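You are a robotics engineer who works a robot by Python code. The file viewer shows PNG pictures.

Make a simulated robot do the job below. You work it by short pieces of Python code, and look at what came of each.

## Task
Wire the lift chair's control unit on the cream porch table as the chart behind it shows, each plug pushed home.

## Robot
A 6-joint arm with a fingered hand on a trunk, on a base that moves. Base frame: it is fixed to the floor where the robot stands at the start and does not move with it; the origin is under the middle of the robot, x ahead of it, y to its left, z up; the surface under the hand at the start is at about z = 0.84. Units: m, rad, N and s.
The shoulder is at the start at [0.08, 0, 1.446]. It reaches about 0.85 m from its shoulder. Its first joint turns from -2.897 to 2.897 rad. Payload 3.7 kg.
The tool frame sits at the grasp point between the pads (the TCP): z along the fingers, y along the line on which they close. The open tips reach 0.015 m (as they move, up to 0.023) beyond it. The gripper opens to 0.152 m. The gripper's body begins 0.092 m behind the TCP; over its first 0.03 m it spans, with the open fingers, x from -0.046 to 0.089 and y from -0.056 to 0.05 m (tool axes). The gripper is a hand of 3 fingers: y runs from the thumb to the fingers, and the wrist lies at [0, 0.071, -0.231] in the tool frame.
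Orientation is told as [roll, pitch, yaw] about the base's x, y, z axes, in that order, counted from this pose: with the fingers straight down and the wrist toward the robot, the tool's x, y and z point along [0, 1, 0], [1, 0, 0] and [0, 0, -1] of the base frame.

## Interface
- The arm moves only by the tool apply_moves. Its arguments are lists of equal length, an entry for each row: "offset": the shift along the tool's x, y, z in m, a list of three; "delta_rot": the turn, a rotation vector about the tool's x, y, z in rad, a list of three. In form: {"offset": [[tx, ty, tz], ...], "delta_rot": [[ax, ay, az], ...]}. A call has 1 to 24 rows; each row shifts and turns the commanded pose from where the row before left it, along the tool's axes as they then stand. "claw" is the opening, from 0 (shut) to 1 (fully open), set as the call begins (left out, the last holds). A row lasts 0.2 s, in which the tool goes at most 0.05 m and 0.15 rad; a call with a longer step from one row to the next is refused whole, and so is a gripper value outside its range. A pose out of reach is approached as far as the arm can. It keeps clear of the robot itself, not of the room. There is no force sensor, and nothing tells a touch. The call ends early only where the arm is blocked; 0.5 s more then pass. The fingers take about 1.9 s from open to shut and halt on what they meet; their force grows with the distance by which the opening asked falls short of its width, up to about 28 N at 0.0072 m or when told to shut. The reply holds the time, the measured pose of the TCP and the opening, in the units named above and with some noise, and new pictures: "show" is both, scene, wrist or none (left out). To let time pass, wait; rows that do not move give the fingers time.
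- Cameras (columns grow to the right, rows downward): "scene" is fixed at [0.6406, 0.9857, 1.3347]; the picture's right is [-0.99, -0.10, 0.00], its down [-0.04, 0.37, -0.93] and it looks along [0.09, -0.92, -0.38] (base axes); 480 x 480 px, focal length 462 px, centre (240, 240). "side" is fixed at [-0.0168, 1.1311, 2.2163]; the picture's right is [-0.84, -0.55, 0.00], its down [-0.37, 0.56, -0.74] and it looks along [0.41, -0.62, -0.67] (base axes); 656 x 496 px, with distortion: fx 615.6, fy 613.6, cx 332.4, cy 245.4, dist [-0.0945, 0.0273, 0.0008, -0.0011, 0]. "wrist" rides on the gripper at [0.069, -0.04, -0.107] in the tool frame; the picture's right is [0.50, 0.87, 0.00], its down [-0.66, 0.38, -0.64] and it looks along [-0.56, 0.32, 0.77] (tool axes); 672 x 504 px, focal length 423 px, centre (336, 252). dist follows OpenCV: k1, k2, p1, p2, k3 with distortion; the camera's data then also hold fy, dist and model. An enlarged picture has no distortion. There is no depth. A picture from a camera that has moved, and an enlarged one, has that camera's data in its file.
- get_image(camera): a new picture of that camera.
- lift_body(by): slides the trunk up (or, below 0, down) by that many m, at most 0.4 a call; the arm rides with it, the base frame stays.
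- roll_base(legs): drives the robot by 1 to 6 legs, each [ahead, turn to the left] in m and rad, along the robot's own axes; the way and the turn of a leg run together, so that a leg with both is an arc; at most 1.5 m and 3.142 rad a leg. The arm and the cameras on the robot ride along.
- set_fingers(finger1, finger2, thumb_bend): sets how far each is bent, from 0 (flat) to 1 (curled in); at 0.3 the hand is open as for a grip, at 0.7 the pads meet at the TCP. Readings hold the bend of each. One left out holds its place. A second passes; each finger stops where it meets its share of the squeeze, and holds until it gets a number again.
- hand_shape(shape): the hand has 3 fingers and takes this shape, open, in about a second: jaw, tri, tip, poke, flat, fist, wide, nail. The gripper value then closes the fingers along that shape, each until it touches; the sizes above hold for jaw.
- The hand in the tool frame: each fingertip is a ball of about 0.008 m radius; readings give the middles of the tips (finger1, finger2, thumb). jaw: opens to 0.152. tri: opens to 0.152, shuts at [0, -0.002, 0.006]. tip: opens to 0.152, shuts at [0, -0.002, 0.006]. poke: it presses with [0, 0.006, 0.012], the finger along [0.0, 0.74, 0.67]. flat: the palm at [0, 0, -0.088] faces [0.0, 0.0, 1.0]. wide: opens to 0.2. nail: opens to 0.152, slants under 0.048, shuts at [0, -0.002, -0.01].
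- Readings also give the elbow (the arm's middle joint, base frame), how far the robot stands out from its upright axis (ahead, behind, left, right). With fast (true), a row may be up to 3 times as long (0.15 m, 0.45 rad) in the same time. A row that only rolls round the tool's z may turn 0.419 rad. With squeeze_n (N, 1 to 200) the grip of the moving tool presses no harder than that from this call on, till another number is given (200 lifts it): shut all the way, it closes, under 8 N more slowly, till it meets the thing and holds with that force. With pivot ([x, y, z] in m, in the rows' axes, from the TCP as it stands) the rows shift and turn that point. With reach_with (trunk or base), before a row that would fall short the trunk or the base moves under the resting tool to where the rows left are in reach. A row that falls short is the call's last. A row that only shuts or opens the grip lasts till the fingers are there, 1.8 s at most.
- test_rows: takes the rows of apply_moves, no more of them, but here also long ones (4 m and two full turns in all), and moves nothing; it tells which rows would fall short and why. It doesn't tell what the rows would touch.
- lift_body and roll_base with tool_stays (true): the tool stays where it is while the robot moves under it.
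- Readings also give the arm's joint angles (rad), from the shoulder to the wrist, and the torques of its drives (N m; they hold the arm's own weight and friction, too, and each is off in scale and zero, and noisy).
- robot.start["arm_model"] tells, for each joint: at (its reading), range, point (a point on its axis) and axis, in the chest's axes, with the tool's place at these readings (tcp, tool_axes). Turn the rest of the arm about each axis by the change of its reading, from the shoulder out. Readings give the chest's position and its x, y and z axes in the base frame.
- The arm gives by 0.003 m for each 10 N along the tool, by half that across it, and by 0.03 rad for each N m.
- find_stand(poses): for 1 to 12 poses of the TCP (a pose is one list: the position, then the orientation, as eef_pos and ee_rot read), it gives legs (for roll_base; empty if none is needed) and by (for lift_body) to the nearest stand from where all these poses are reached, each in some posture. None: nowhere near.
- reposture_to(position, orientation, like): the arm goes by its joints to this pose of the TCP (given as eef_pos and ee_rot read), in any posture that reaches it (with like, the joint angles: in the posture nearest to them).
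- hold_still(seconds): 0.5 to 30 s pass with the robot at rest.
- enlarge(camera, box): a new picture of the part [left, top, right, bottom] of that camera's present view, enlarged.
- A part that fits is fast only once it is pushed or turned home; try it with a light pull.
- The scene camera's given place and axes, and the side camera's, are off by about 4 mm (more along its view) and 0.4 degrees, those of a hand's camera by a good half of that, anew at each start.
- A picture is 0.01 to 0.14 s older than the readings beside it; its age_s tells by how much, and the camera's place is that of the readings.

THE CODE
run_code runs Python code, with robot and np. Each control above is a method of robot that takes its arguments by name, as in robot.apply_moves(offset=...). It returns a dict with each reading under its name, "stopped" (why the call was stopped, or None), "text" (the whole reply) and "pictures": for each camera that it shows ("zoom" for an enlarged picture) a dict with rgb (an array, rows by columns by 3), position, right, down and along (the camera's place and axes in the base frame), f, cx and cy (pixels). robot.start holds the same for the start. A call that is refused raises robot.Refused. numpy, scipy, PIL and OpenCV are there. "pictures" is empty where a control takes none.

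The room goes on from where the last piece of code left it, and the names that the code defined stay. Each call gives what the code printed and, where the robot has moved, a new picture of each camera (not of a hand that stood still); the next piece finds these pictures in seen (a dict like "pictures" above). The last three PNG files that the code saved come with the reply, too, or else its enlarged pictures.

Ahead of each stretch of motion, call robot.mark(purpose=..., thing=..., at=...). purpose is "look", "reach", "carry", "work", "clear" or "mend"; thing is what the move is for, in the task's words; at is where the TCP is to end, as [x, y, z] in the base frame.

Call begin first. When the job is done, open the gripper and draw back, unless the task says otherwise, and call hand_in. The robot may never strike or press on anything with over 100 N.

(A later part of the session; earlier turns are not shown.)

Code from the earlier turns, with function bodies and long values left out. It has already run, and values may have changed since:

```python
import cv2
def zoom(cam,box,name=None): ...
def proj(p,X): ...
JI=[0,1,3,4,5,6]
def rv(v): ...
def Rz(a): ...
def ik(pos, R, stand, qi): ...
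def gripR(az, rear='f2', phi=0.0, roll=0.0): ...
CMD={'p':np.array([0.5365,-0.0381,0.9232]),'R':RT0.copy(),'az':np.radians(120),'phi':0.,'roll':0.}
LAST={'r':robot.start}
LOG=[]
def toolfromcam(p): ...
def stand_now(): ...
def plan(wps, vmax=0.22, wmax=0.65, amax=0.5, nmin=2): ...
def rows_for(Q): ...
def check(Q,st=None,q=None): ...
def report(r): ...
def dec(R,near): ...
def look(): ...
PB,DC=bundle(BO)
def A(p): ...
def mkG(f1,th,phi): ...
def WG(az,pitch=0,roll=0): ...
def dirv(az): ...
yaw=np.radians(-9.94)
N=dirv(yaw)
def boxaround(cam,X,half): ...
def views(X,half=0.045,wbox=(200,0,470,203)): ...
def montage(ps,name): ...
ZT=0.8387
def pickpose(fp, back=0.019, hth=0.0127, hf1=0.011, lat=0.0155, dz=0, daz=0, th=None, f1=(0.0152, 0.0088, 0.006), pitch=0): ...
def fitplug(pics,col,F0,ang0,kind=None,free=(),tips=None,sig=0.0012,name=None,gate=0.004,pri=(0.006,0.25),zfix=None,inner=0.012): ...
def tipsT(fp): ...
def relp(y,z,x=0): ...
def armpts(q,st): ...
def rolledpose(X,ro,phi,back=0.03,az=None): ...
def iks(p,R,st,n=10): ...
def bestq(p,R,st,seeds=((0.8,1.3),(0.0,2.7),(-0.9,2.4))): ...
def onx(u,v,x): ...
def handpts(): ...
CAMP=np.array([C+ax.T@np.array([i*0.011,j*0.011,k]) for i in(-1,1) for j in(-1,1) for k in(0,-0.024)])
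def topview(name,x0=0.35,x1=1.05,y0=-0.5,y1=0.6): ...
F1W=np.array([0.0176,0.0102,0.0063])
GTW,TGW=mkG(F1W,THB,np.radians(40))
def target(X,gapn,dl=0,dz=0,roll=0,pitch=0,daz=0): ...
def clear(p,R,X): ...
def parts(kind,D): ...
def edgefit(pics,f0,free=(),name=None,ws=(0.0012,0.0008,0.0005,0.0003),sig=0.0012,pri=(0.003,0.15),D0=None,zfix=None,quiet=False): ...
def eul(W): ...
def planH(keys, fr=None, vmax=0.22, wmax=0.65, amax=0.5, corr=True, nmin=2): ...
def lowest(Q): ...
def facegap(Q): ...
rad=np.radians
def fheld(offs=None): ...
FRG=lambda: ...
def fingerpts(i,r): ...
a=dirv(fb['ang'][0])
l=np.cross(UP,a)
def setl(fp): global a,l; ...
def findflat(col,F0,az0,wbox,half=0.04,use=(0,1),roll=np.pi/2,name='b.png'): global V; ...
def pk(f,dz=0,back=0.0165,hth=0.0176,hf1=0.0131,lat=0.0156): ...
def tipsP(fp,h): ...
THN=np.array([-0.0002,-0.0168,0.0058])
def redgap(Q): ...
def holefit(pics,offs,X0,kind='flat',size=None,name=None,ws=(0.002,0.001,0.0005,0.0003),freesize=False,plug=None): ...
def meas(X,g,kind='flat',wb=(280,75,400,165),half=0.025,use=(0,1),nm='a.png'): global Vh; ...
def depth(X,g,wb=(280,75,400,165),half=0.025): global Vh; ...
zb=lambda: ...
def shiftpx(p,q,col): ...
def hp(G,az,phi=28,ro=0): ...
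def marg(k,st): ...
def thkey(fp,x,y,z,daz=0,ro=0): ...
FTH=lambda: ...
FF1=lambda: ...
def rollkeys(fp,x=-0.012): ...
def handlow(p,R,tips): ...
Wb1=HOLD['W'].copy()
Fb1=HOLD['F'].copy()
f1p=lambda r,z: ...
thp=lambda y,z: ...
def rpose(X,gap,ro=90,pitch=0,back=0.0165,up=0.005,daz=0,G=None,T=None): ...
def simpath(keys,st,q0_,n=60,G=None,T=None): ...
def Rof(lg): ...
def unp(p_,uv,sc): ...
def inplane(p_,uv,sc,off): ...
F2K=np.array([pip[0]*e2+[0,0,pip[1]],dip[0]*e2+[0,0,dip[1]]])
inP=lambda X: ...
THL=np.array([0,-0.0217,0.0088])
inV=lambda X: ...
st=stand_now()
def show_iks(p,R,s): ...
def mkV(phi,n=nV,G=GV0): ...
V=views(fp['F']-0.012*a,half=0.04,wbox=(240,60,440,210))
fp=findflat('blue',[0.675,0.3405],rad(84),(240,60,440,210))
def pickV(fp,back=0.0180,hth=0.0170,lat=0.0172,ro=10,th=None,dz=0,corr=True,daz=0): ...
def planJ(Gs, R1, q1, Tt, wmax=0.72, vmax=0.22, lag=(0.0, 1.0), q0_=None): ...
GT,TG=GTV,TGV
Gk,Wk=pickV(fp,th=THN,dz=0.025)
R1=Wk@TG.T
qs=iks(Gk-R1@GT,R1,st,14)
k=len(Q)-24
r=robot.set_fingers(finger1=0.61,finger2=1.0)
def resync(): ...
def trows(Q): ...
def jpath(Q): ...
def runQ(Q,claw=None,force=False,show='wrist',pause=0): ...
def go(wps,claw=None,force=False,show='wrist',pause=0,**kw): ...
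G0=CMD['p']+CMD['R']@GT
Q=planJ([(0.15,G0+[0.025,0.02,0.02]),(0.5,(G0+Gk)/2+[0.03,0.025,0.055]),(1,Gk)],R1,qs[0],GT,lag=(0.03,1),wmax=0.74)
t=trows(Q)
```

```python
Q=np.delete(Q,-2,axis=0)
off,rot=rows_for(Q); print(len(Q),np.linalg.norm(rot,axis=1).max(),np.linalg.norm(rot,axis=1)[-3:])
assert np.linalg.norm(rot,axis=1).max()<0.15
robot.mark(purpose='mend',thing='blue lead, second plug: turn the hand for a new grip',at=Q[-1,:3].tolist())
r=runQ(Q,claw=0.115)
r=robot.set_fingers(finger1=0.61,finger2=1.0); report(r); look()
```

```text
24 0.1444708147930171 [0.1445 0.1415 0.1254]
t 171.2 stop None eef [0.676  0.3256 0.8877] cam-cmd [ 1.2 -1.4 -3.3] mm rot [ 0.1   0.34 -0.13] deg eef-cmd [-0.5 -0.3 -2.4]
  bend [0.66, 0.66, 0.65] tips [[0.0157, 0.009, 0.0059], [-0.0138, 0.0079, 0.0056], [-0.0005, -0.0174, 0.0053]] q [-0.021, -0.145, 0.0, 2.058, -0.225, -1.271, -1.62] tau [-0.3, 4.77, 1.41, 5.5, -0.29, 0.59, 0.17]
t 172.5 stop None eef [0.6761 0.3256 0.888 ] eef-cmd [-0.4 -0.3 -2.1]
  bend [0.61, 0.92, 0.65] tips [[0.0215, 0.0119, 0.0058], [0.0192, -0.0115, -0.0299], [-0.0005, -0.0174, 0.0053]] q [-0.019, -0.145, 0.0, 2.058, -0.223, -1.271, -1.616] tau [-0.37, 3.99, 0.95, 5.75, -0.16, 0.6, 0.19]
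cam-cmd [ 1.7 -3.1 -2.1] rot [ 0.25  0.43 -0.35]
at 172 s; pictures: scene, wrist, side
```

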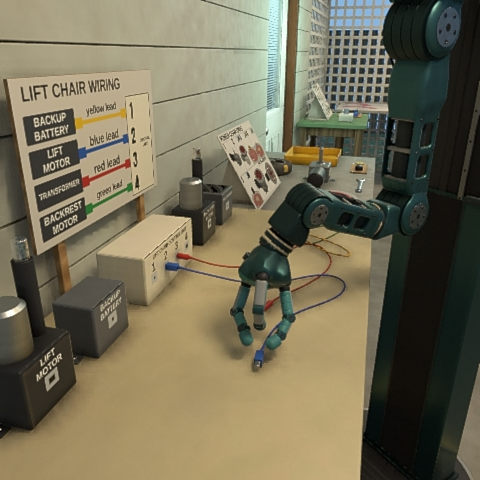

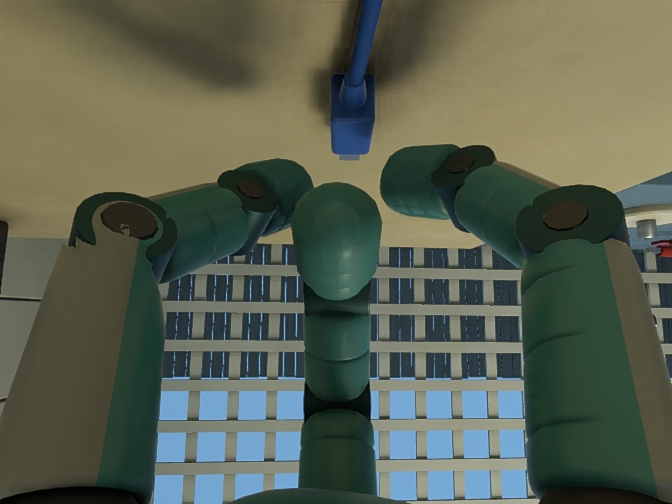

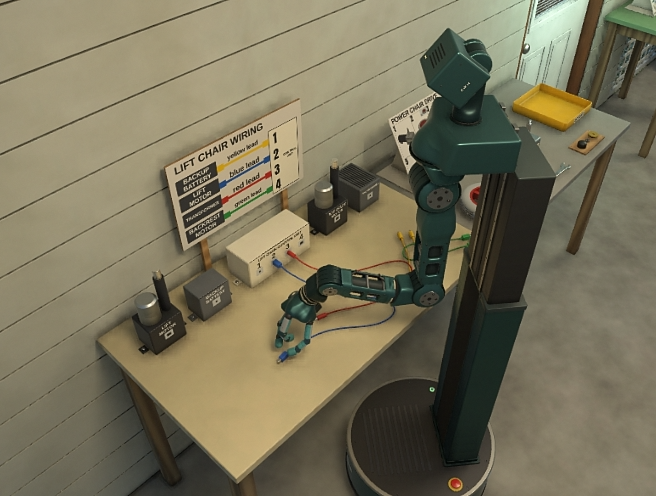

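```python
fpo=fp
fp=findflat('blue',fp['F'],fp['ang'][0],(260,45,440,180)); setl(fp); tipsT(fp); tipsP(fp,0.00845)
```

```text
fit F [0.6756 0.3458 0.8476] az,pitch,roll [85.1  0.1 89.6] offs [[0.0, -0.0], [-1.1, 1.4]] {} n [155, 189] ok True
edge F [0.6757 0.3447 0.8483] az,pitch,roll [85.   0.5 89.2] offs [[0.0, -0.0], [-0.9, -0.2]] {} n [236, 252]
f1 along -27.1 left 16.4 over table 36.3
f2 along -58.1 left -4.5 over table 56.8
th along -24.2 left -19.9 over table 40.2
f1 along -27.1 left 16.4 over table (by plug) 35.1
th along -24.2 left -19.9 over table (by plug) 39.0
at 172 s; pictures: b.png
```

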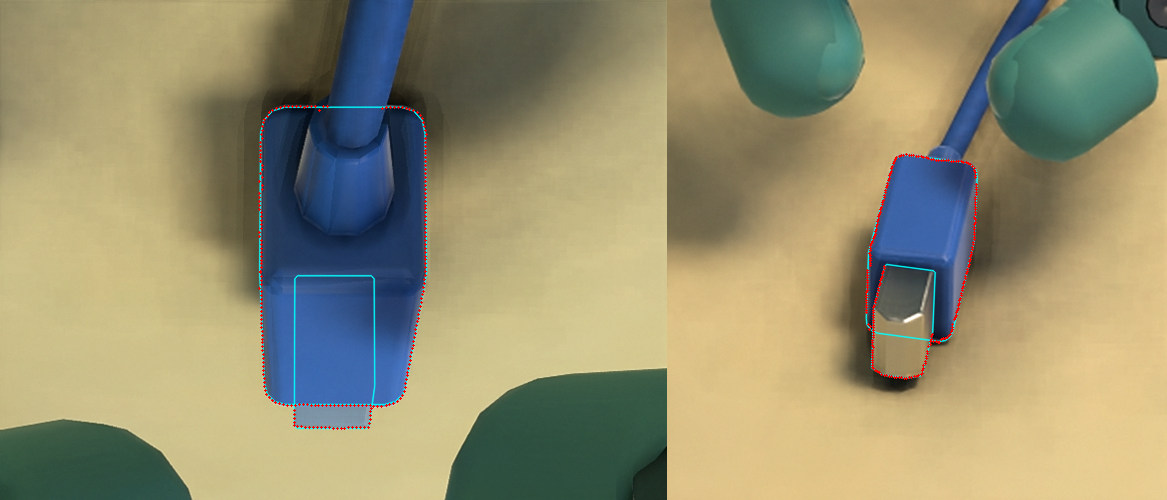

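```python
print((toolfromcam(V[0])[0]-LAST['p'])*1000)
w1=relp(2.7,-8,4); w2=relp(2.7,-22.3,5)
Q=plan([w1,w2],vmax=0.06); print(check(Q),(lowest(Q)*1000).round())
robot.mark(purpose='reach',thing='blue lead, second plug',at=w2[0].tolist())
r=runQ(Q)
fp=findflat('blue',fp['F'],fp['ang'][0],(260,90,440,225)); setl(fp); tipsT(fp); tipsP(fp,0.00845); montage(V,'a.png')
```

```text
[0. 0. 0.]
{'n': 3, 'margin': 0.527, 'err': 0.0, 'jump': 0.04, 'q': array([-0.04, -0.15,  1.98, -0.24, -1.19, -1.59])} [48. 38. 31.]
t 173.6 stop None eef [0.6727 0.3312 0.8679] cam-cmd [ 0.1 -1.1 -0.6] mm rot [ 0.3   0.47 -0.23] deg eef-cmd [-1.5  0.   0.1]
  bend [0.61, 1.0, 0.36] tips [[0.0215, 0.0119, 0.0058], [0.0195, -0.0114, -0.0469], [-0.0007, -0.0174, 0.0055]] q [-0.045, -0.15, 0.0, 1.981, -0.246, -1.196, -1.571] tau [-0.16, 3.67, 1.11, 5.83, -0.24, 0.68, 0.24]
fit F [0.6752 0.3479 0.8477] az,pitch,roll [84.9 -0.4 89.9] offs [[0.0, -0.0], [-0.7, 2.6]] {} n [150, 132] ok True
edge F [0.6749 0.3472 0.8484] az,pitch,roll [85.  -0.3 89.5] offs [[-0.0, -0.0], [-0.3, 1.5]] {} n [174, 258]
f1 along -22.7 left 19.9 over table 15.5
f2 along -65.2 left -0.7 over table 48.6
th along -19.6 left -16.6 over table 19.3
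f1 along -22.7 left 19.9 over table (by plug) 14.3
th along -19.6 left -16.6 over table (by plug) 18.1
at 174 s; pictures: scene, wrist, side, b.png, a.png
```

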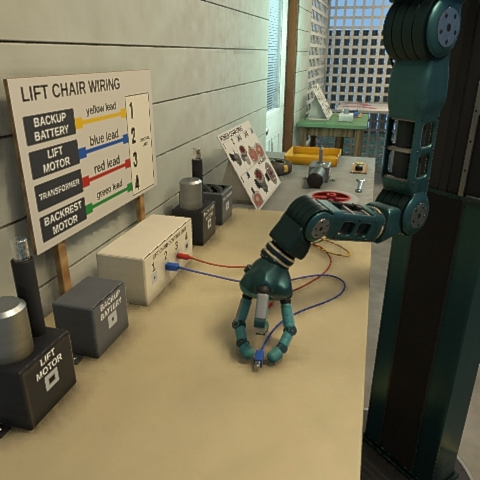

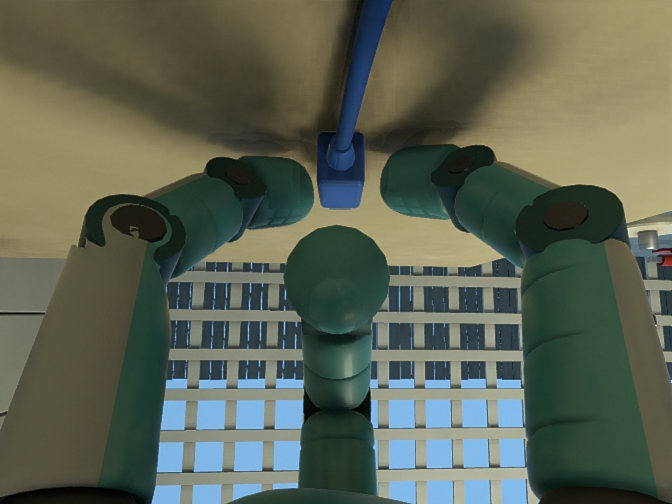

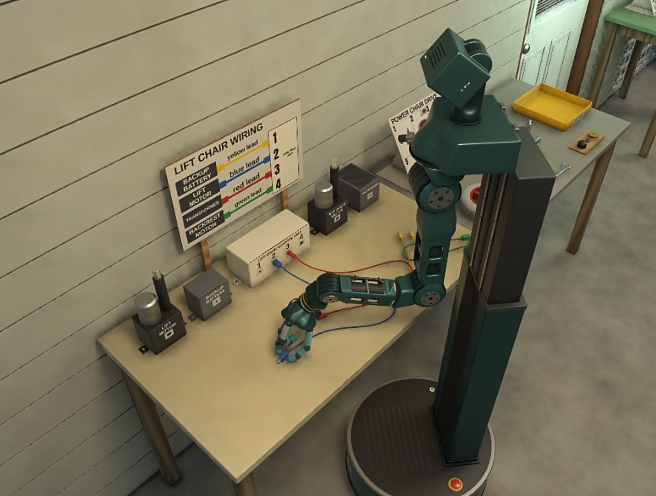

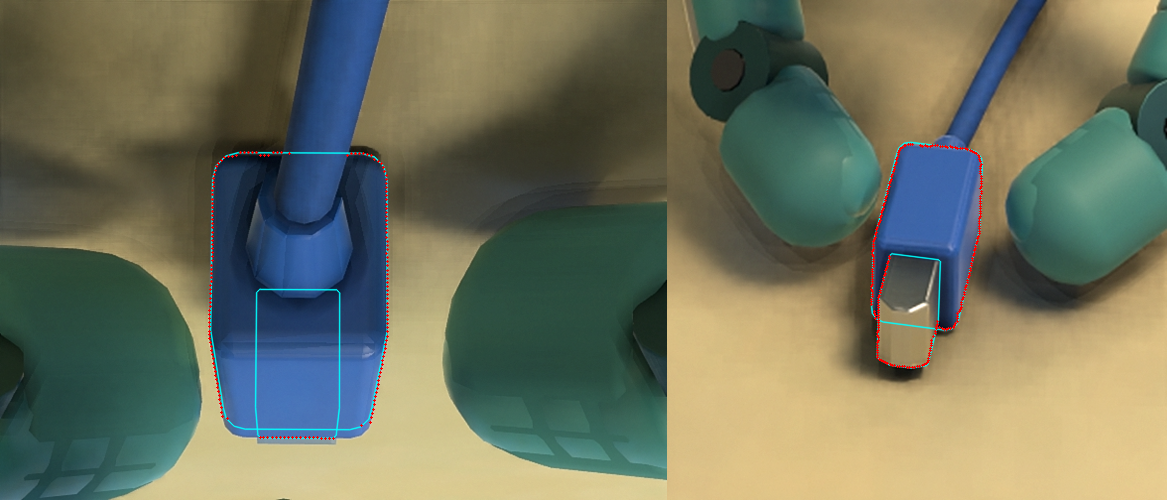

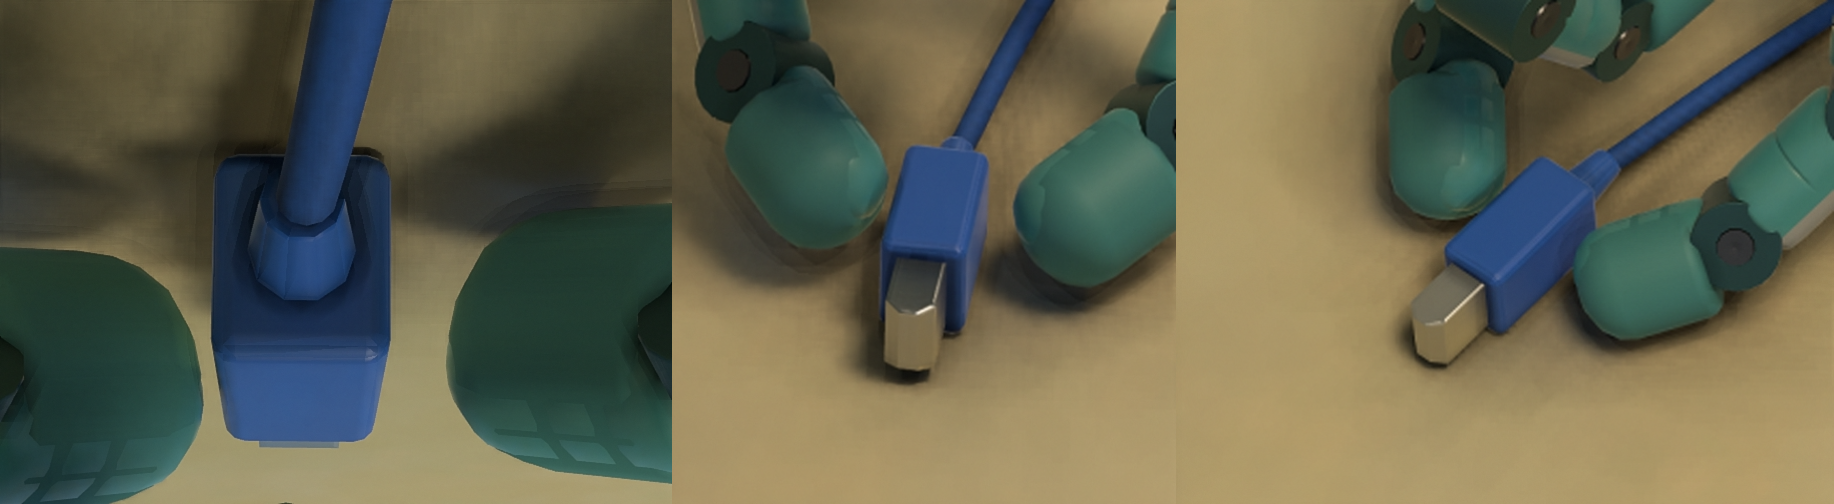

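```python
r=go([relp(0.3,-1.8,0)],vmax=0.05)
r=robot.set_fingers(finger1=0.73); report(r); look()
V=views(fp['F']-0.012*a,half=0.04,wbox=(260,90,440,225)); montage(V,'a.png'); tipsT(fp)
```

```text
t 174.4 stop None eef [0.6745 0.3312 0.8642] cam-cmd [ 1.5 -1.8 -2.5] mm rot [ 0.22  0.43 -0.3 ] deg eef-cmd [ 0.6  0.  -1.8]
  bend [0.61, 1.0, 0.35] tips [[0.0215, 0.0119, 0.0058], [0.0195, -0.0114, -0.0469], [-0.0007, -0.0174, 0.0055]] q [-0.045, -0.152, 0.0, 1.976, -0.248, -1.187, -1.569] tau [-0.61, 3.85, 1.44, 5.35, -0.22, 0.68, 0.29]
t 175.6 stop None eef [0.6744 0.3311 0.8646] eef-cmd [ 0.5 -0.1 -1.4]
  bend [0.74, 1.0, 0.34] tips [[0.0, 0.0002, 0.0013], [0.0195, -0.0114, -0.0469], [-0.0001, -0.0263, 0.0093]] q [-0.045, -0.152, 0.0, 1.976, -0.248, -1.187, -1.569] tau [-0.58, 3.53, 1.14, 5.73, -0.26, 0.5, 0.19]
cam-cmd [ 1.4 -1.9 -2.2] rot [ 0.24  0.41 -0.29]
f1 along -16.9 left -1.9 over table 24.2
f2 along -65.8 left -1.6 over table 45.2
th along -21.5 left -25.1 over table 9.9
at 176 s; pictures: scene, wrist, side, a.png
```

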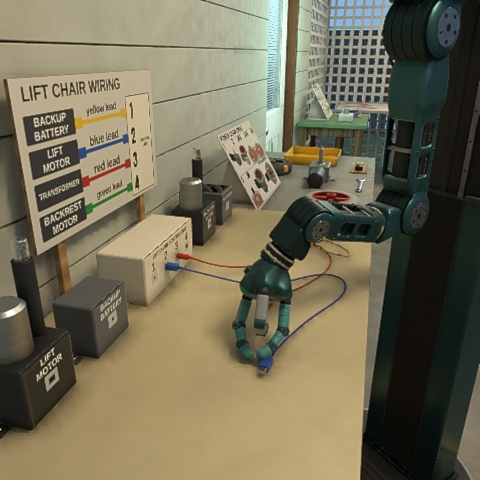

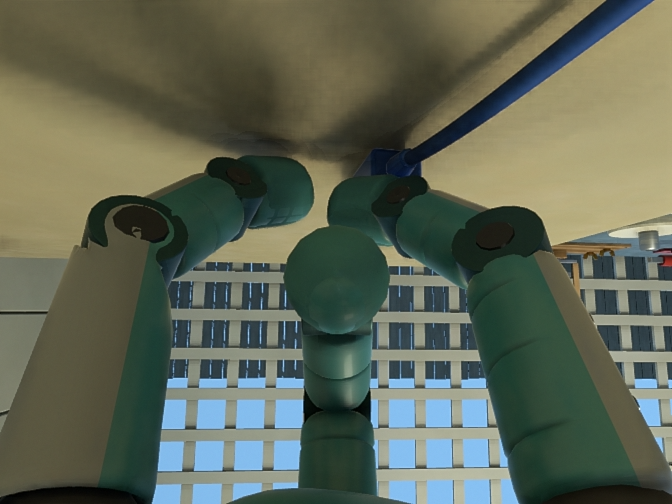

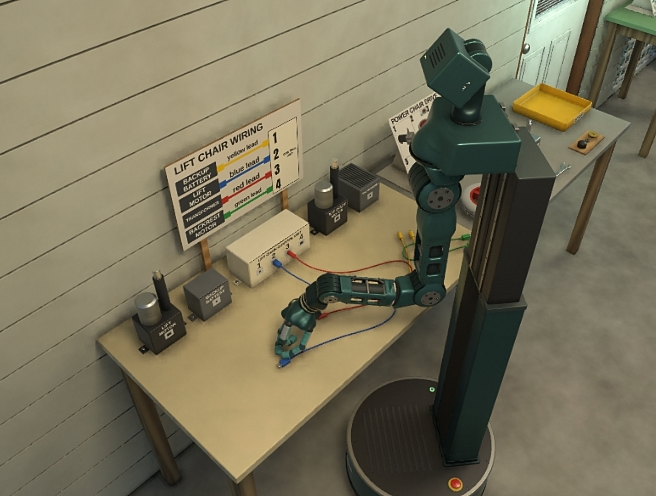

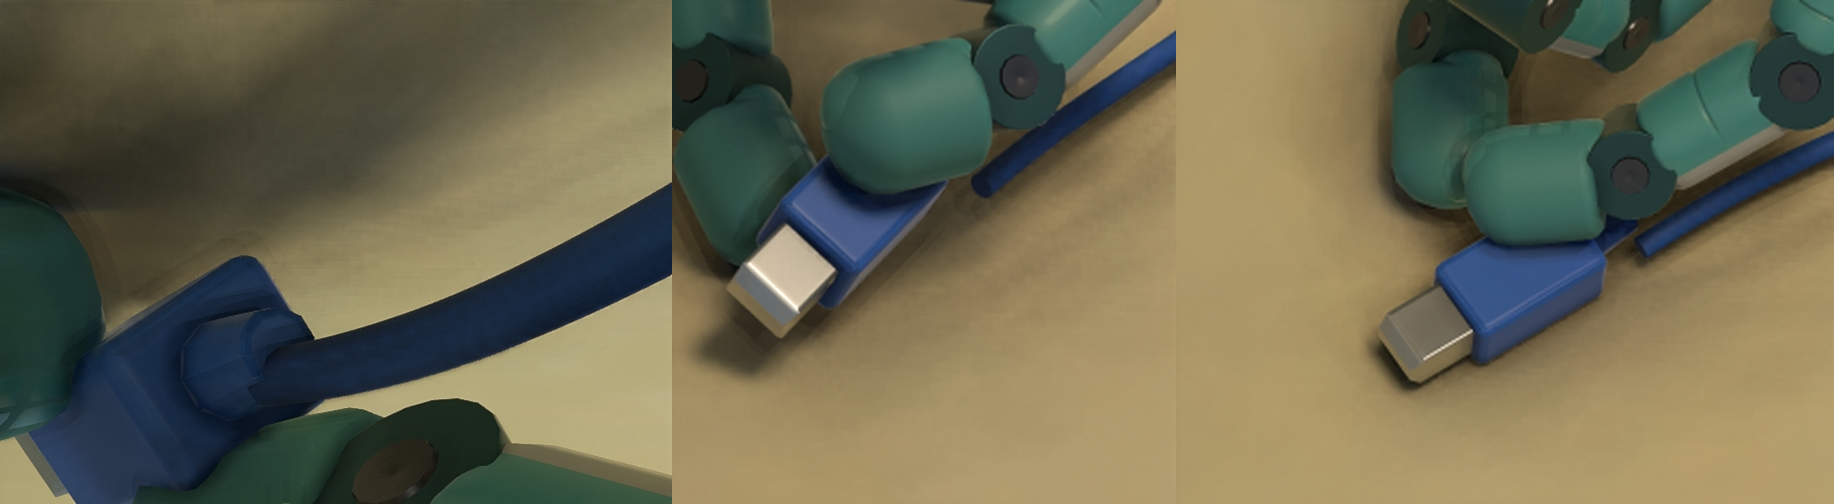

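```python
look()
V=views(fp['F']-0.005*a+0.008*l,half=0.045,wbox=(290,90,470,225)); montage(V,'a.png')
```

```text
cam-cmd [ 1.6 -1.8  0.3] rot [ 0.51  0.22 -0.26]
at 177 s; pictures: a.png
```

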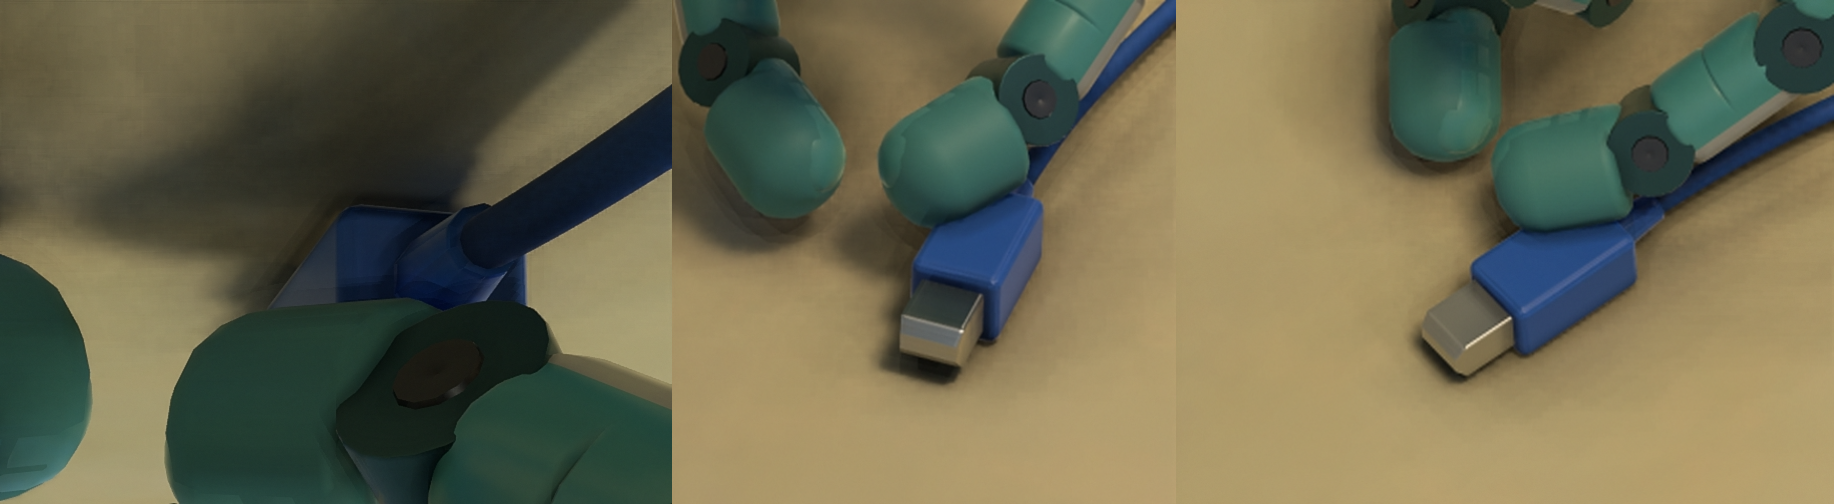

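```python
z=ZT+0.00705
f=fitplug(V[1:],'blue',np.r_[0.667,0.354,z],[rad(72),0,0],zfix=z,pri=(0.01,np.array([0.3,0.01,0.01])),gate=0.005,inner=0.006)
fp=edgefit(V[1:],f,name='b.png',zfix=z,pri=(0.003,np.array([0.15,0.02,0.02]))); setl(fp)
def mkN(phi,f1=f1p(15,5.8),th=np.array([0,-0.0195,0.007])): return mkG(f1,th,rad(phi))
GTN,TGN=mkN(32)
inN=lambda X:((np.atleast_2d(X)-GTN)@TGN*1000).round(1)
for nm,X in (('th free',THN),('th loaded',THL),('f1 .58',f1p(31,6.5)),('f1 .60',f1p(27,6.3)),('f1 touch',f1p(22,6.2)),('f1 mid',f1p(15,5.8)),('f1 loaded',f1p(10,5.2)),('f2 knuckle',F2K[0])): print(nm,inN(X))
print('cam',inN(CAMP).min(0),inN(CAMP).max(0))
p,R=rpose(PB['lm'],-0.008,0,G=GTN,T=TGN); print(show_iks(p,R,st),clear(p,R,PB['lm']))
```

```text
fit F [0.6609 0.354  0.8457] az,pitch,roll [74.2  0.1 -0.2] offs [[0.0, -0.0], [-0.5, 0.2]] {} n [223, 134] ok True
edge F [0.661  0.3546 0.8456] az,pitch,roll [73.8  0.2  0.3] offs [[0.0, -0.0], [-0.6, 0.3]] {} n [193, 223]
th free [[-1.7 12.6  0.2]]
th loaded [[ 1.7 17.  -1. ]]
f1 .58 [[  8.3 -28.2   3.7]]
f1 .60 [[  6.2 -24.9   2.8]]
f1 touch [[  3.7 -20.8   1.6]]
f1 mid [[  0. -15.  -0.]]
f1 loaded [[ -2.8 -10.9  -0.8]]
f2 knuckle [[-61.5  -7.1  16.3]]
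cam [-11.6 -12.9 132.3] [ 15.2  11.3 159.3]
[([-0.12, 0.84, 0.49, 2.55, 0.31, 0.1], 0.31)] table 89.9 (pt [-0.01  -0.046 -0.033]) cam-face 6.3 hand-face 22.5
at 177 s; pictures: b.png
```

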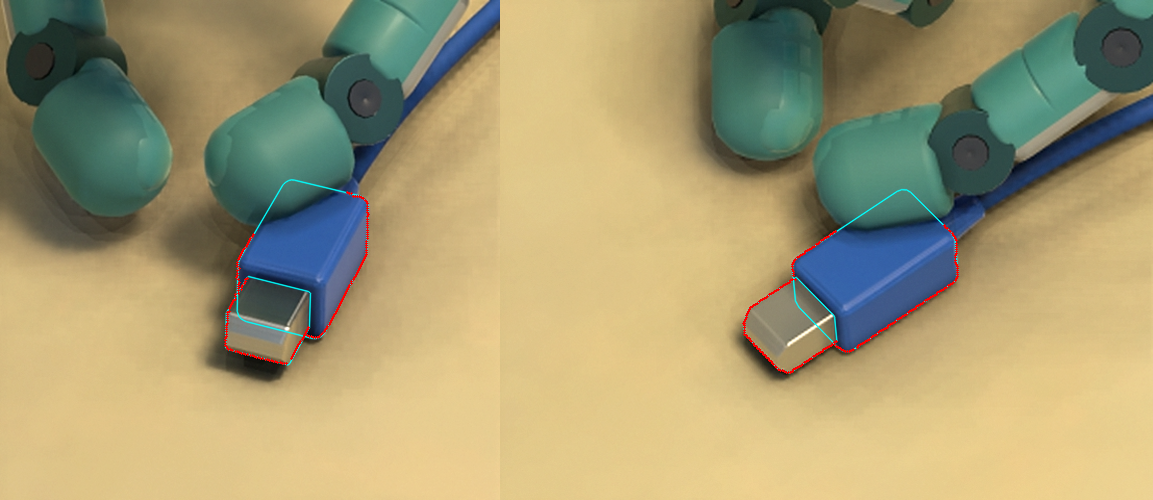

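```python
for phi in (26,28,32):
    G_,T_=mkN(phi,f1p(10,5.2),THL)
    for cz in (1.37,1.33,1.29):
        out=[]
        for gap in (0.014,-0.008):
            p,R=rpose(PB['lm'],gap,0,G=G_,T=T_,back=0.018); out.append([x for x in show_iks(p,R,st[:3]+(cz,))])
        print(phi,cz,out,clear(p,R,PB['lm']).split(')')[1])
```

```text
26 1.37 [[([-0.07, 0.69, 0.84, 0.1, -0.51, 2.56], 0.44)], [([-0.04, 0.77, 0.68, 0.18, -0.44, 2.47], 0.53)]]  cam-face -9.3 hand-face 24.8
26 1.33 [[([-0.07, 0.68, 1.02, 0.08, -0.68, 2.59], 0.41)], [([-0.04, 0.74, 0.9, 0.13, -0.63, 2.52], 0.48)]]  cam-face -9.3 hand-face 24.8
26 1.29 [[([-0.07, 0.69, 1.15, 0.06, -0.82, 2.6], 0.4)], [([-0.04, 0.74, 1.05, 0.11, -0.78, 2.55], 0.45)]]  cam-face -9.3 hand-face 24.8
28 1.37 [[([-0.08, 0.68, 0.85, 0.05, -0.49, 2.58], 0.42)], [([-0.05, 0.75, 0.7, 0.13, -0.42, 2.49], 0.51)]]  cam-face -3.9 hand-face 26.5
28 1.33 [[([-0.08, 0.66, 1.03, 0.04, -0.66, 2.6], 0.41)], [([-0.05, 0.72, 0.92, 0.09, -0.61, 2.53], 0.47)]]  cam-face -3.9 hand-face 26.5
28 1.29 [[([-0.08, 0.67, 1.17, 0.03, -0.8, 2.6], 0.4)], [([-0.05, 0.72, 1.07, 0.08, -0.76, 2.55], 0.45)]]  cam-face -3.9 hand-face 26.5
32 1.37 [[([-0.1, 0.65, 0.87, -0.05, -0.44, 2.64], 0.37)], [([-0.07, 0.72, 0.73, 0.03, -0.37, 2.55], 0.45)]]  cam-face 7.0 hand-face 30.0
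32 1.33 [[([-0.1, 0.63, 1.05, -0.04, -0.61, 2.62], 0.38)], [([-0.07, 0.69, 0.95, 0.02, -0.56, 2.56], 0.44)]]  cam-face 7.0 hand-face 30.0
32 1.29 [[([-0.1, 0.64, 1.19, -0.03, -0.75, 2.61], 0.39)], [([-0.07, 0.69, 1.1, 0.01, -0.71, 2.56], 0.44)]]  cam-face 7.0 hand-face 30.0
at 177 s; pictures: none, as the robot has not moved
```

```python
GTN,TGN=mkN(30); GT,TG=GTN,TGN
F1R=(0.0135,0.0078,0.006)
wp=pickpose(fp,back=0.018,hth=0.0125,hf1=0.0127,lat=0.0180,f1=F1R,th=THN,dz=0.028)
R1=gripR(wp[1],'f2',wp[2],wp[3]); Gk=wp[0]+R1@GT; qs=iks(wp[0],R1,st,14); print(qs)
G0=CMD['p']+CMD['R']@GT
Q=planJ([(0.13,G0+[0.003,0.003,0.04]),(0.55,(G0+Gk)/2+[0.03,0.025,0.06]),(1,Gk)],R1,qs[0],GT,lag=(0.05,1),wmax=0.745)
print(check(Q)); print((lowest(Q)*1000).round()); print(jpath(Q)[:,1].round(2)); t=trows(Q); print(t['text'])
```

```text
[array([ 0.2244, -0.0022,  0.    ,  1.8397,  1.0454, -1.7477,  1.2343])]
{'n': 26, 'margin': 0.259, 'err': 0.0, 'jump': 0.14, 'q': array([ 0.22, -0.  ,  1.84,  1.05, -1.75,  1.23])}
[39. 50. 54. 54. 52. 50. 49. 48. 49. 50. 51. 52. 53. 55. 58. 61. 64. 68.
 71. 74. 76. 78. 78. 78. 76. 76.]
[-0.14 -0.14 -0.14 -0.15 -0.15 -0.16 -0.16 -0.16 -0.16 -0.16 -0.15 -0.15
 -0.14 -0.14 -0.13 -0.12 -0.12 -0.1  -0.09 -0.08 -0.07 -0.05 -0.04 -0.02
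 -0.01 -0.  ]
every row is in reach
fingertips at the last pose, as now bent (base frame): [[0.656, 0.335, 0.879], [0.646, 0.327, 0.932], [0.635, 0.344, 0.879]]
at 177 s; pictures: scene, wrist, side
```

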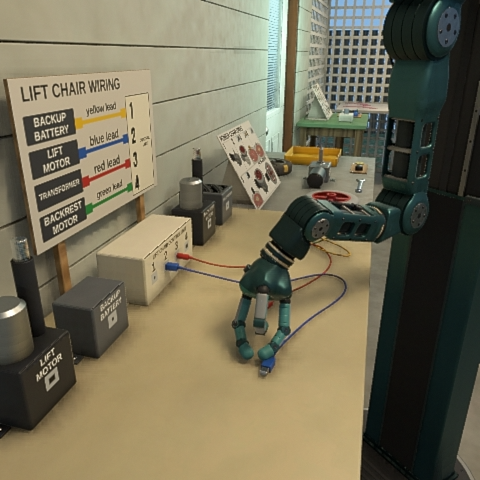

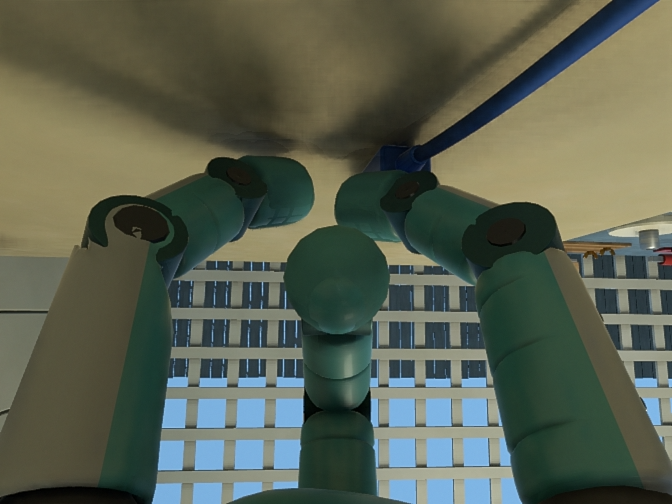

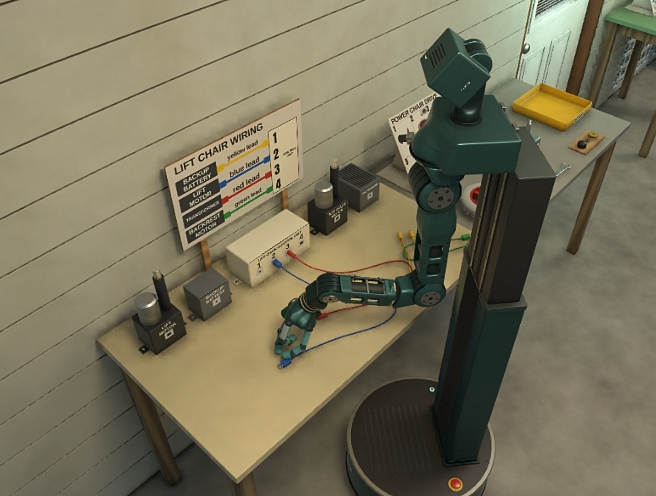

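```python
robot.mark(purpose='mend',thing='blue lead, second plug: turn the hand back for an upright grip',at=Q[-1,:3].tolist())
r=runQ(Q[:3],show='none'); r=robot.set_fingers(finger1=0.59); report(r)
r=runQ(Q[3:])
fp=findflat('blue',fp['F'],fp['ang'][0],(240,80,440,230),roll=0); setl(fp); tipsT(fp); tipsP(fp,0.00705)
```

```text
t 177.6 stop None eef [0.6786 0.3317 0.9007] eef-cmd [ 1.  -0.5 -0.7]
  bend [0.73, 1.0, 0.35] tips [[0.0012, 0.0012, 0.0012], [0.0195, -0.0114, -0.0469], [0.0001, -0.0182, 0.0066]] q [0.017, -0.147, 0.0, 2.073, -0.14, -1.312, -1.477] tau [-0.2, 4.67, 1.35, 5.54, -0.04, 0.54, 0.15]
t 178.6 stop None eef [0.6788 0.3317 0.9005] eef-cmd [ 1.2 -0.5 -0.9]
  bend [0.6, 1.0, 0.35] tips [[0.0237, 0.014, 0.0062], [0.0195, -0.0114, -0.0469], [0.0001, -0.0182, 0.0066]] q [0.017, -0.145, 0.0, 2.073, -0.14, -1.311, -1.478] tau [-0.44, 4.15, 0.99, 5.91, -0.04, 0.61, 0.24]
t 183.4 stop None eef [0.6469 0.3303 0.8798] cam-cmd [0.7 0.9 0.7] mm rot [0.31 0.1  0.03] deg eef-cmd [-2.6 -1.  -0.5]
  bend [0.59, 1.0, 0.35] tips [[0.0243, 0.0157, 0.0062], [0.0195, -0.0114, -0.0469], [0.0001, -0.0182, 0.0066]] q [0.218, -0.01, 0.0, 1.845, 1.052, -1.742, 1.237] tau [0.19, 5.83, 0.84, 4.95, 0.77, 0.13, -0.12]
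fit F [0.6482 0.359  0.846 ] az,pitch,roll [77.9 -0.2 -0.3] offs [[-0.0, 0.0], [-0.6, 1.4]] {} n [138, 202] ok True
edge F [0.6482 0.3593 0.8468] az,pitch,roll [78.2  0.   1.5] offs [[-0.0, -0.0], [-0.7, 0.8]] {} n [190, 173]
f1 along -11.2 left -33.0 over table 44.1
f2 along -29.8 left -6.2 over table 94.2
th along -15.0 left 8.3 over table 40.7
f1 along -11.2 left -33.0 over table (by plug) 43.0
th along -15.0 left 8.3 over table (by plug) 39.7
at 183 s; pictures: scene, wrist, side, b.png
```

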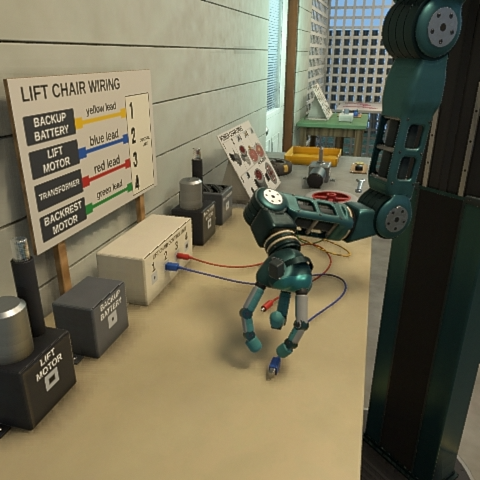

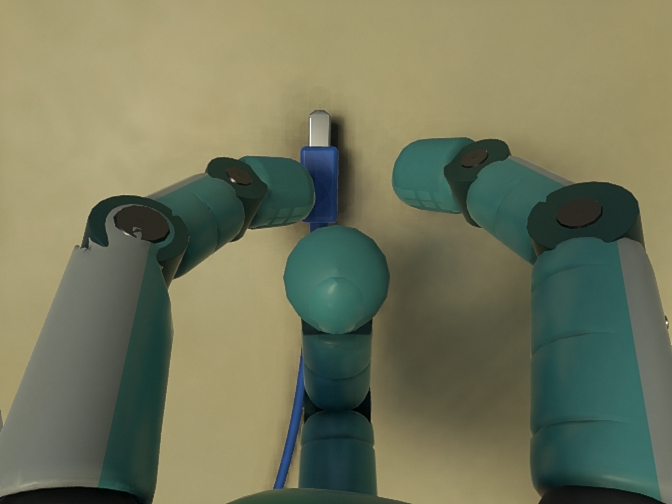

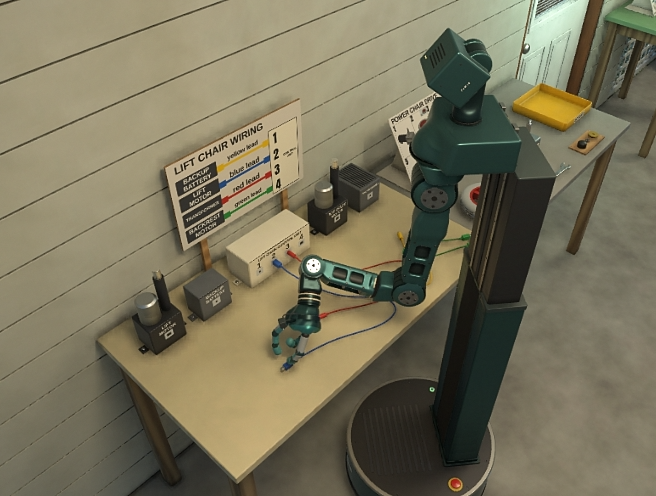

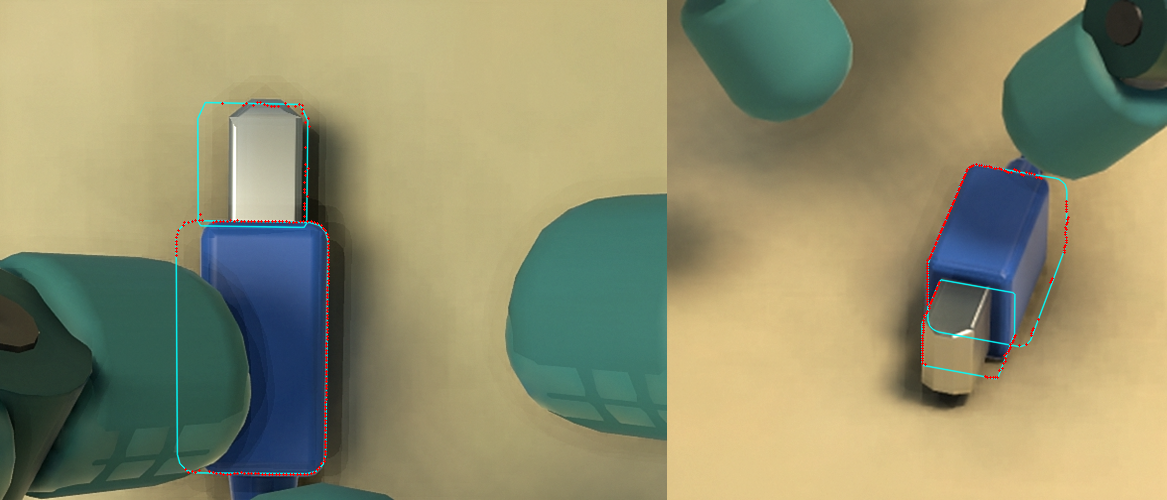

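```python
fp=findflat('blue',[0.6495,0.359],rad(78),(240,80,440,230)); setl(fp); tipsT(fp)
Mt=np.diag([-1.,1,1])
def pickM(fp,back=0.0165,hth=0.0198,hf=0.0137,lat=0.0158,dz=0,th=THN,f1=F1W,TGx=None):
    # mirror image of the left-roll pick: returns TCP position and rotation
    TGx=TGW if TGx is None else TGx; th=np.array(th)*[-1,1,1]; f1=np.array(f1); az=fp['ang'][0]; d=TGx.T@(th-f1); ro=0.
    for i in range(6): ro+=((hth-hf)-(WG(0,0,ro)@d)[2])/d[1]
    Rn=WG(0,0,ro)@TGx.T; pn=np.array([-back,lat,hth+dz])-Rn@th; Mw=np.diag([1.,-1,1])
    return np.r_[fp['F'][:2],ZT]+Rz(az)@Mw@pn, Rz(az)@Mw@Rn@Mt
WM=Mt@Wb1@np.diag([1.,-1,1]); FM=Mt@Fb1; print(np.linalg.det(WM))
def insM(X,gap,roll=0,pitch=0,daz=0,F=FM,W=WM):
    R=WG(yaw+rad(daz),rad(pitch),rad(roll))@W.T; return np.array(X)-gap*N-R@(F+0.013*W[:,0]),R
p,R=pickM(fp); print('pick',show_iks(p,R,st),'cam',((p+CAMP@R.T)[:,2].min()-ZT).round(3),np.degrees(dec(R,0)))
for k in ('lm','s4'):
  for ro,pt in ((0,0),(-3,-5),(-4,-7)):
    p,R=insM(PB[k],-0.008,ro,pt); print(k,ro,pt,show_iks(p,R,st),'cam low %.1f'%(((p+CAMP@R.T)[:,2].min()-ZT)*1000),clear(p,R,PB[k]))
for cz in (1.37,1.42):
  for X in ((0.458,-0.40),(0.428,-0.38)):
    p,R=pickM(dict(F=np.array(X)+0.0*dirv(rad(-122))[:2],ang=[rad(-122)])); print('green',cz,show_iks(p,R,st[:3]+(cz,)))
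Xc=LAST['p']+LAST['R']@np.array([0.06,-0.035,-0.11]); V2=[zoom('scene',boxaround('scene',Xc,0.05)),zoom('side',boxaround('side',Xc,0.05))]; ims=[]
for p_ in V2:
    im=p_['rgb'].copy(); uv=np.array([proj(A(p_),LAST['p']+LAST['R']@c) for c in CAMP])
    for i in range(8):
        for b in (1,2,4):
            if i^b>i: cv2.line(im,tuple(uv[i].astype(int).tolist()),tuple(uv[i^b].astype(int).tolist()),(255,0,0),1)
    ims.append(dict(rgb=im))
montage(ims,'a.png')
```

```text
fit F [0.6497 0.3587 0.8473] az,pitch,roll [77.8  0.  89.4] offs [[-0.0, -0.0], [-0.4, -0.7]] {} n [160, 149] ok True
edge F [0.6497 0.3588 0.8473] az,pitch,roll [77.9  0.3 89.1] offs [[-0.0, -0.0], [-0.5, -0.9]] {} n [235, 247]
f1 along -10.9 left -31.5 over table 44.1
f2 along -29.7 left -4.7 over table 94.2
th along -15.0 left 9.9 over table 40.7
0.9999999999999999
pick [([-0.13, -0.36, 1.89, -0.37, -0.24, -2.29], 0.67), ([-0.13, -0.36, 1.89, 2.77, 0.24, 0.85], 0.09)] cam 0.073 [-37.7945  -9.6997  39.8852]
lm 0 0 [([0.01, 0.53, 0.77, -0.33, -0.54, -0.1], 0.73)] cam low -16.3 table 1.2 (pt [ 0.01 -0.06 -0.04]) cam-face 129.6 hand-face 28.8
lm -3 -5 [([0.02, 0.54, 0.85, -0.21, -0.72, -0.22], 0.81)] cam low 2.2 table 9.3 (pt [ 0.01 -0.06 -0.04]) cam-face 132.3 hand-face 31.4
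lm -4 -7 [([0.02, 0.55, 0.87, -0.18, -0.78, -0.25], 0.83)] cam low 9.5 table 12.4 (pt [ 0.01 -0.06 -0.04]) cam-face 132.8 hand-face 32.2
s4 0 0 [([1.41, 0.17, 1.34, 0.77, -1.25, -1.88], 0.76)] cam low -16.3 table 1.2 (pt [ 0.01 -0.06 -0.04]) cam-face 129.6 hand-face 28.8
s4 -3 -5 [([1.38, 0.18, 1.43, 0.64, -1.34, -1.76], 0.67)] cam low 2.2 table 9.2 (pt [ 0.01 -0.06 -0.04]) cam-face 132.3 hand-face 31.4
s4 -4 -7 [([1.37, 0.19, 1.45, 0.6, -1.37, -1.72], 0.63)] cam low 9.4 table 12.4 (pt [ 0.01 -0.06 -0.04]) cam-face 132.8 hand-face 32.2
green 1.37 [([1.63, 0.29, 1.19, -1.28, -1.78, -0.95], 0.22)]
green 1.37 [([1.67, 0.18, 1.35, -1.29, -1.76, -1.01], 0.24)]
green 1.42 [([1.63, 0.36, 0.89, -1.24, -1.71, -0.72], 0.3)]
green 1.42 [([1.67, 0.23, 1.09, -1.26, -1.7, -0.8], 0.31)]
at 183 s; pictures: b.png, a.png
```

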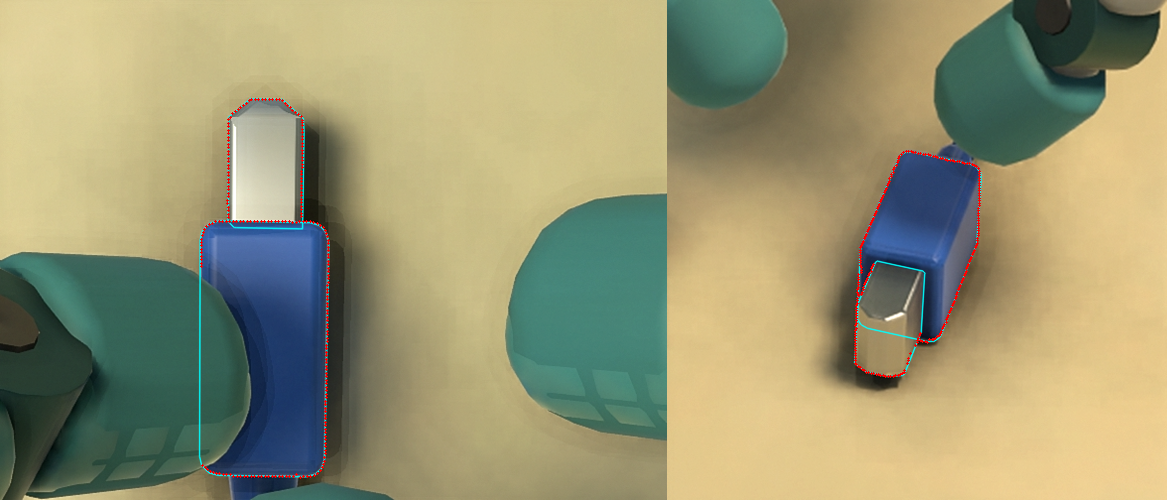

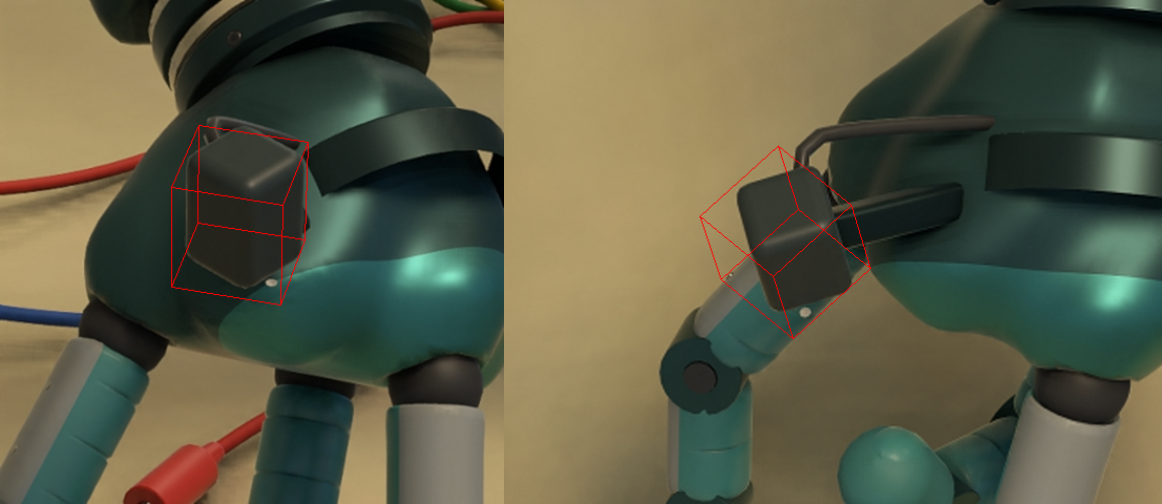

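```python
GM=Mt@GTW
for phi in (40,36):
    TGx=mkG(F1W,THN,rad(phi))[1]
    p0,R0=pickM(fp,TGx=TGx); p1,R1=pickM(fp,dz=0.025,TGx=TGx); qs=[q_ for q_ in iks(p1,R1,st,14) if q_[5]<0]; print(phi,qs[0].round(2),show_iks(p0,R0,st))
    G0=CMD['p']+CMD['R']@GM; Gk=p1+R1@GM
    Q=planJ([(0.5,(G0+Gk)/2+[0.04,0.035,0.05]),(1,Gk)],R1,qs[0],GM,wmax=0.745)
    Qd=np.r_[p0,dec(R0,Q[-1,3])]
    print(check(Q)); print((lowest(Q)*1000).round()); print(jpath(Q)[:,1].round(2)); print(jpath(Q)[:,4].round(2)); print(trows(np.vstack([Q,Qd]))['text'])
```

```text
40 [-0.14 -0.37  0.    2.   -0.3  -0.33 -2.36] [([-0.14, -0.36, 1.89, -0.41, -0.25, -2.25], 0.67), ([-0.14, -0.36, 1.89, 2.73, 0.25, 0.89], 0.13)]
{'n': 34, 'margin': 0.269, 'err': 0.0, 'jump': 0.14, 'q': array([-0.14, -0.37,  2.  , -0.3 , -0.33, -2.36])}
[76. 78. 78. 77. 75. 72. 67. 63. 58. 53. 48. 44. 40. 38. 36. 35. 25. 16.
 10.  6.  4.  6. 10. 16. 21. 29. 39. 50. 60. 70. 80. 80. 79. 79.]
[-0.01 -0.03 -0.07 -0.1  -0.13 -0.16 -0.19 -0.21 -0.23 -0.24 -0.26 -0.27
 -0.27 -0.28 -0.28 -0.28 -0.28 -0.27 -0.27 -0.27 -0.26 -0.26 -0.26 -0.26
 -0.27 -0.27 -0.28 -0.29 -0.3  -0.32 -0.34 -0.36 -0.37 -0.37]
[-1.74 -1.71 -1.66 -1.61 -1.55 -1.49 -1.43 -1.37 -1.31 -1.26 -1.2  -1.15
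 -1.1  -1.05 -1.01 -0.97 -0.93 -0.89 -0.86 -0.83 -0.79 -0.76 -0.73 -0.7
 -0.67 -0.64 -0.6  -0.57 -0.52 -0.48 -0.43 -0.38 -0.34 -0.33]
would fall short: row 23, 24 (row 23: the arm would meet the robot's body; short by 0.004 m and 0.087 rad; the last pose is in reach with the trunk moved by 0.05 m; with reach_with the robot looks for a place from which the rows are in reach)
fingertips at the last pose, as now bent (base frame): [[0.646, 0.312, 0.831], [0.651, 0.291, 0.887], [0.66, 0.339, 0.858]]
36 [-0.18 -0.35  0.    2.03 -0.37 -0.46 -2.33] [([-0.18, -0.35, 1.93, -0.46, -0.37, -2.24], 0.64), ([-0.18, -0.35, 1.93, 2.68, 0.37, 0.91], 0.18)]
{'n': 34, 'margin': 0.268, 'err': 0.0, 'jump': 0.14, 'q': array([-0.18, -0.35,  2.03, -0.37, -0.46, -2.33])}
[76. 78. 78. 77. 75. 72. 68. 63. 58. 54. 49. 45. 42. 40. 39. 37. 32. 23.
 17. 14. 13. 14. 19. 25. 31. 39. 49. 59. 68. 78. 83. 84. 84. 85.]
[-0.01 -0.03 -0.06 -0.09 -0.12 -0.15 -0.17 -0.19 -0.21 -0.23 -0.24 -0.25
 -0.25 -0.26 -0.26 -0.26 -0.26 -0.26 -0.25 -0.25 -0.25 -0.24 -0.24 -0.24
 -0.25 -0.25 -0.26 -0.27 -0.28 -0.3  -0.32 -0.33 -0.35 -0.35]
[-1.74 -1.71 -1.67 -1.63 -1.58 -1.53 -1.47 -1.42 -1.37 -1.32 -1.27 -1.22
 -1.18 -1.13 -1.09 -1.05 -1.02 -0.98 -0.95 -0.92 -0.89 -0.86 -0.83 -0.8
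 -0.77 -0.74 -0.71 -0.67 -0.63 -0.59 -0.54 -0.5  -0.47 -0.46]
every row is in reach
fingertips at the last pose, as now bent (base frame): [[0.646, 0.31, 0.833], [0.651, 0.293, 0.89], [0.661, 0.339, 0.858]]
at 183 s; pictures: scene, wrist, side
```

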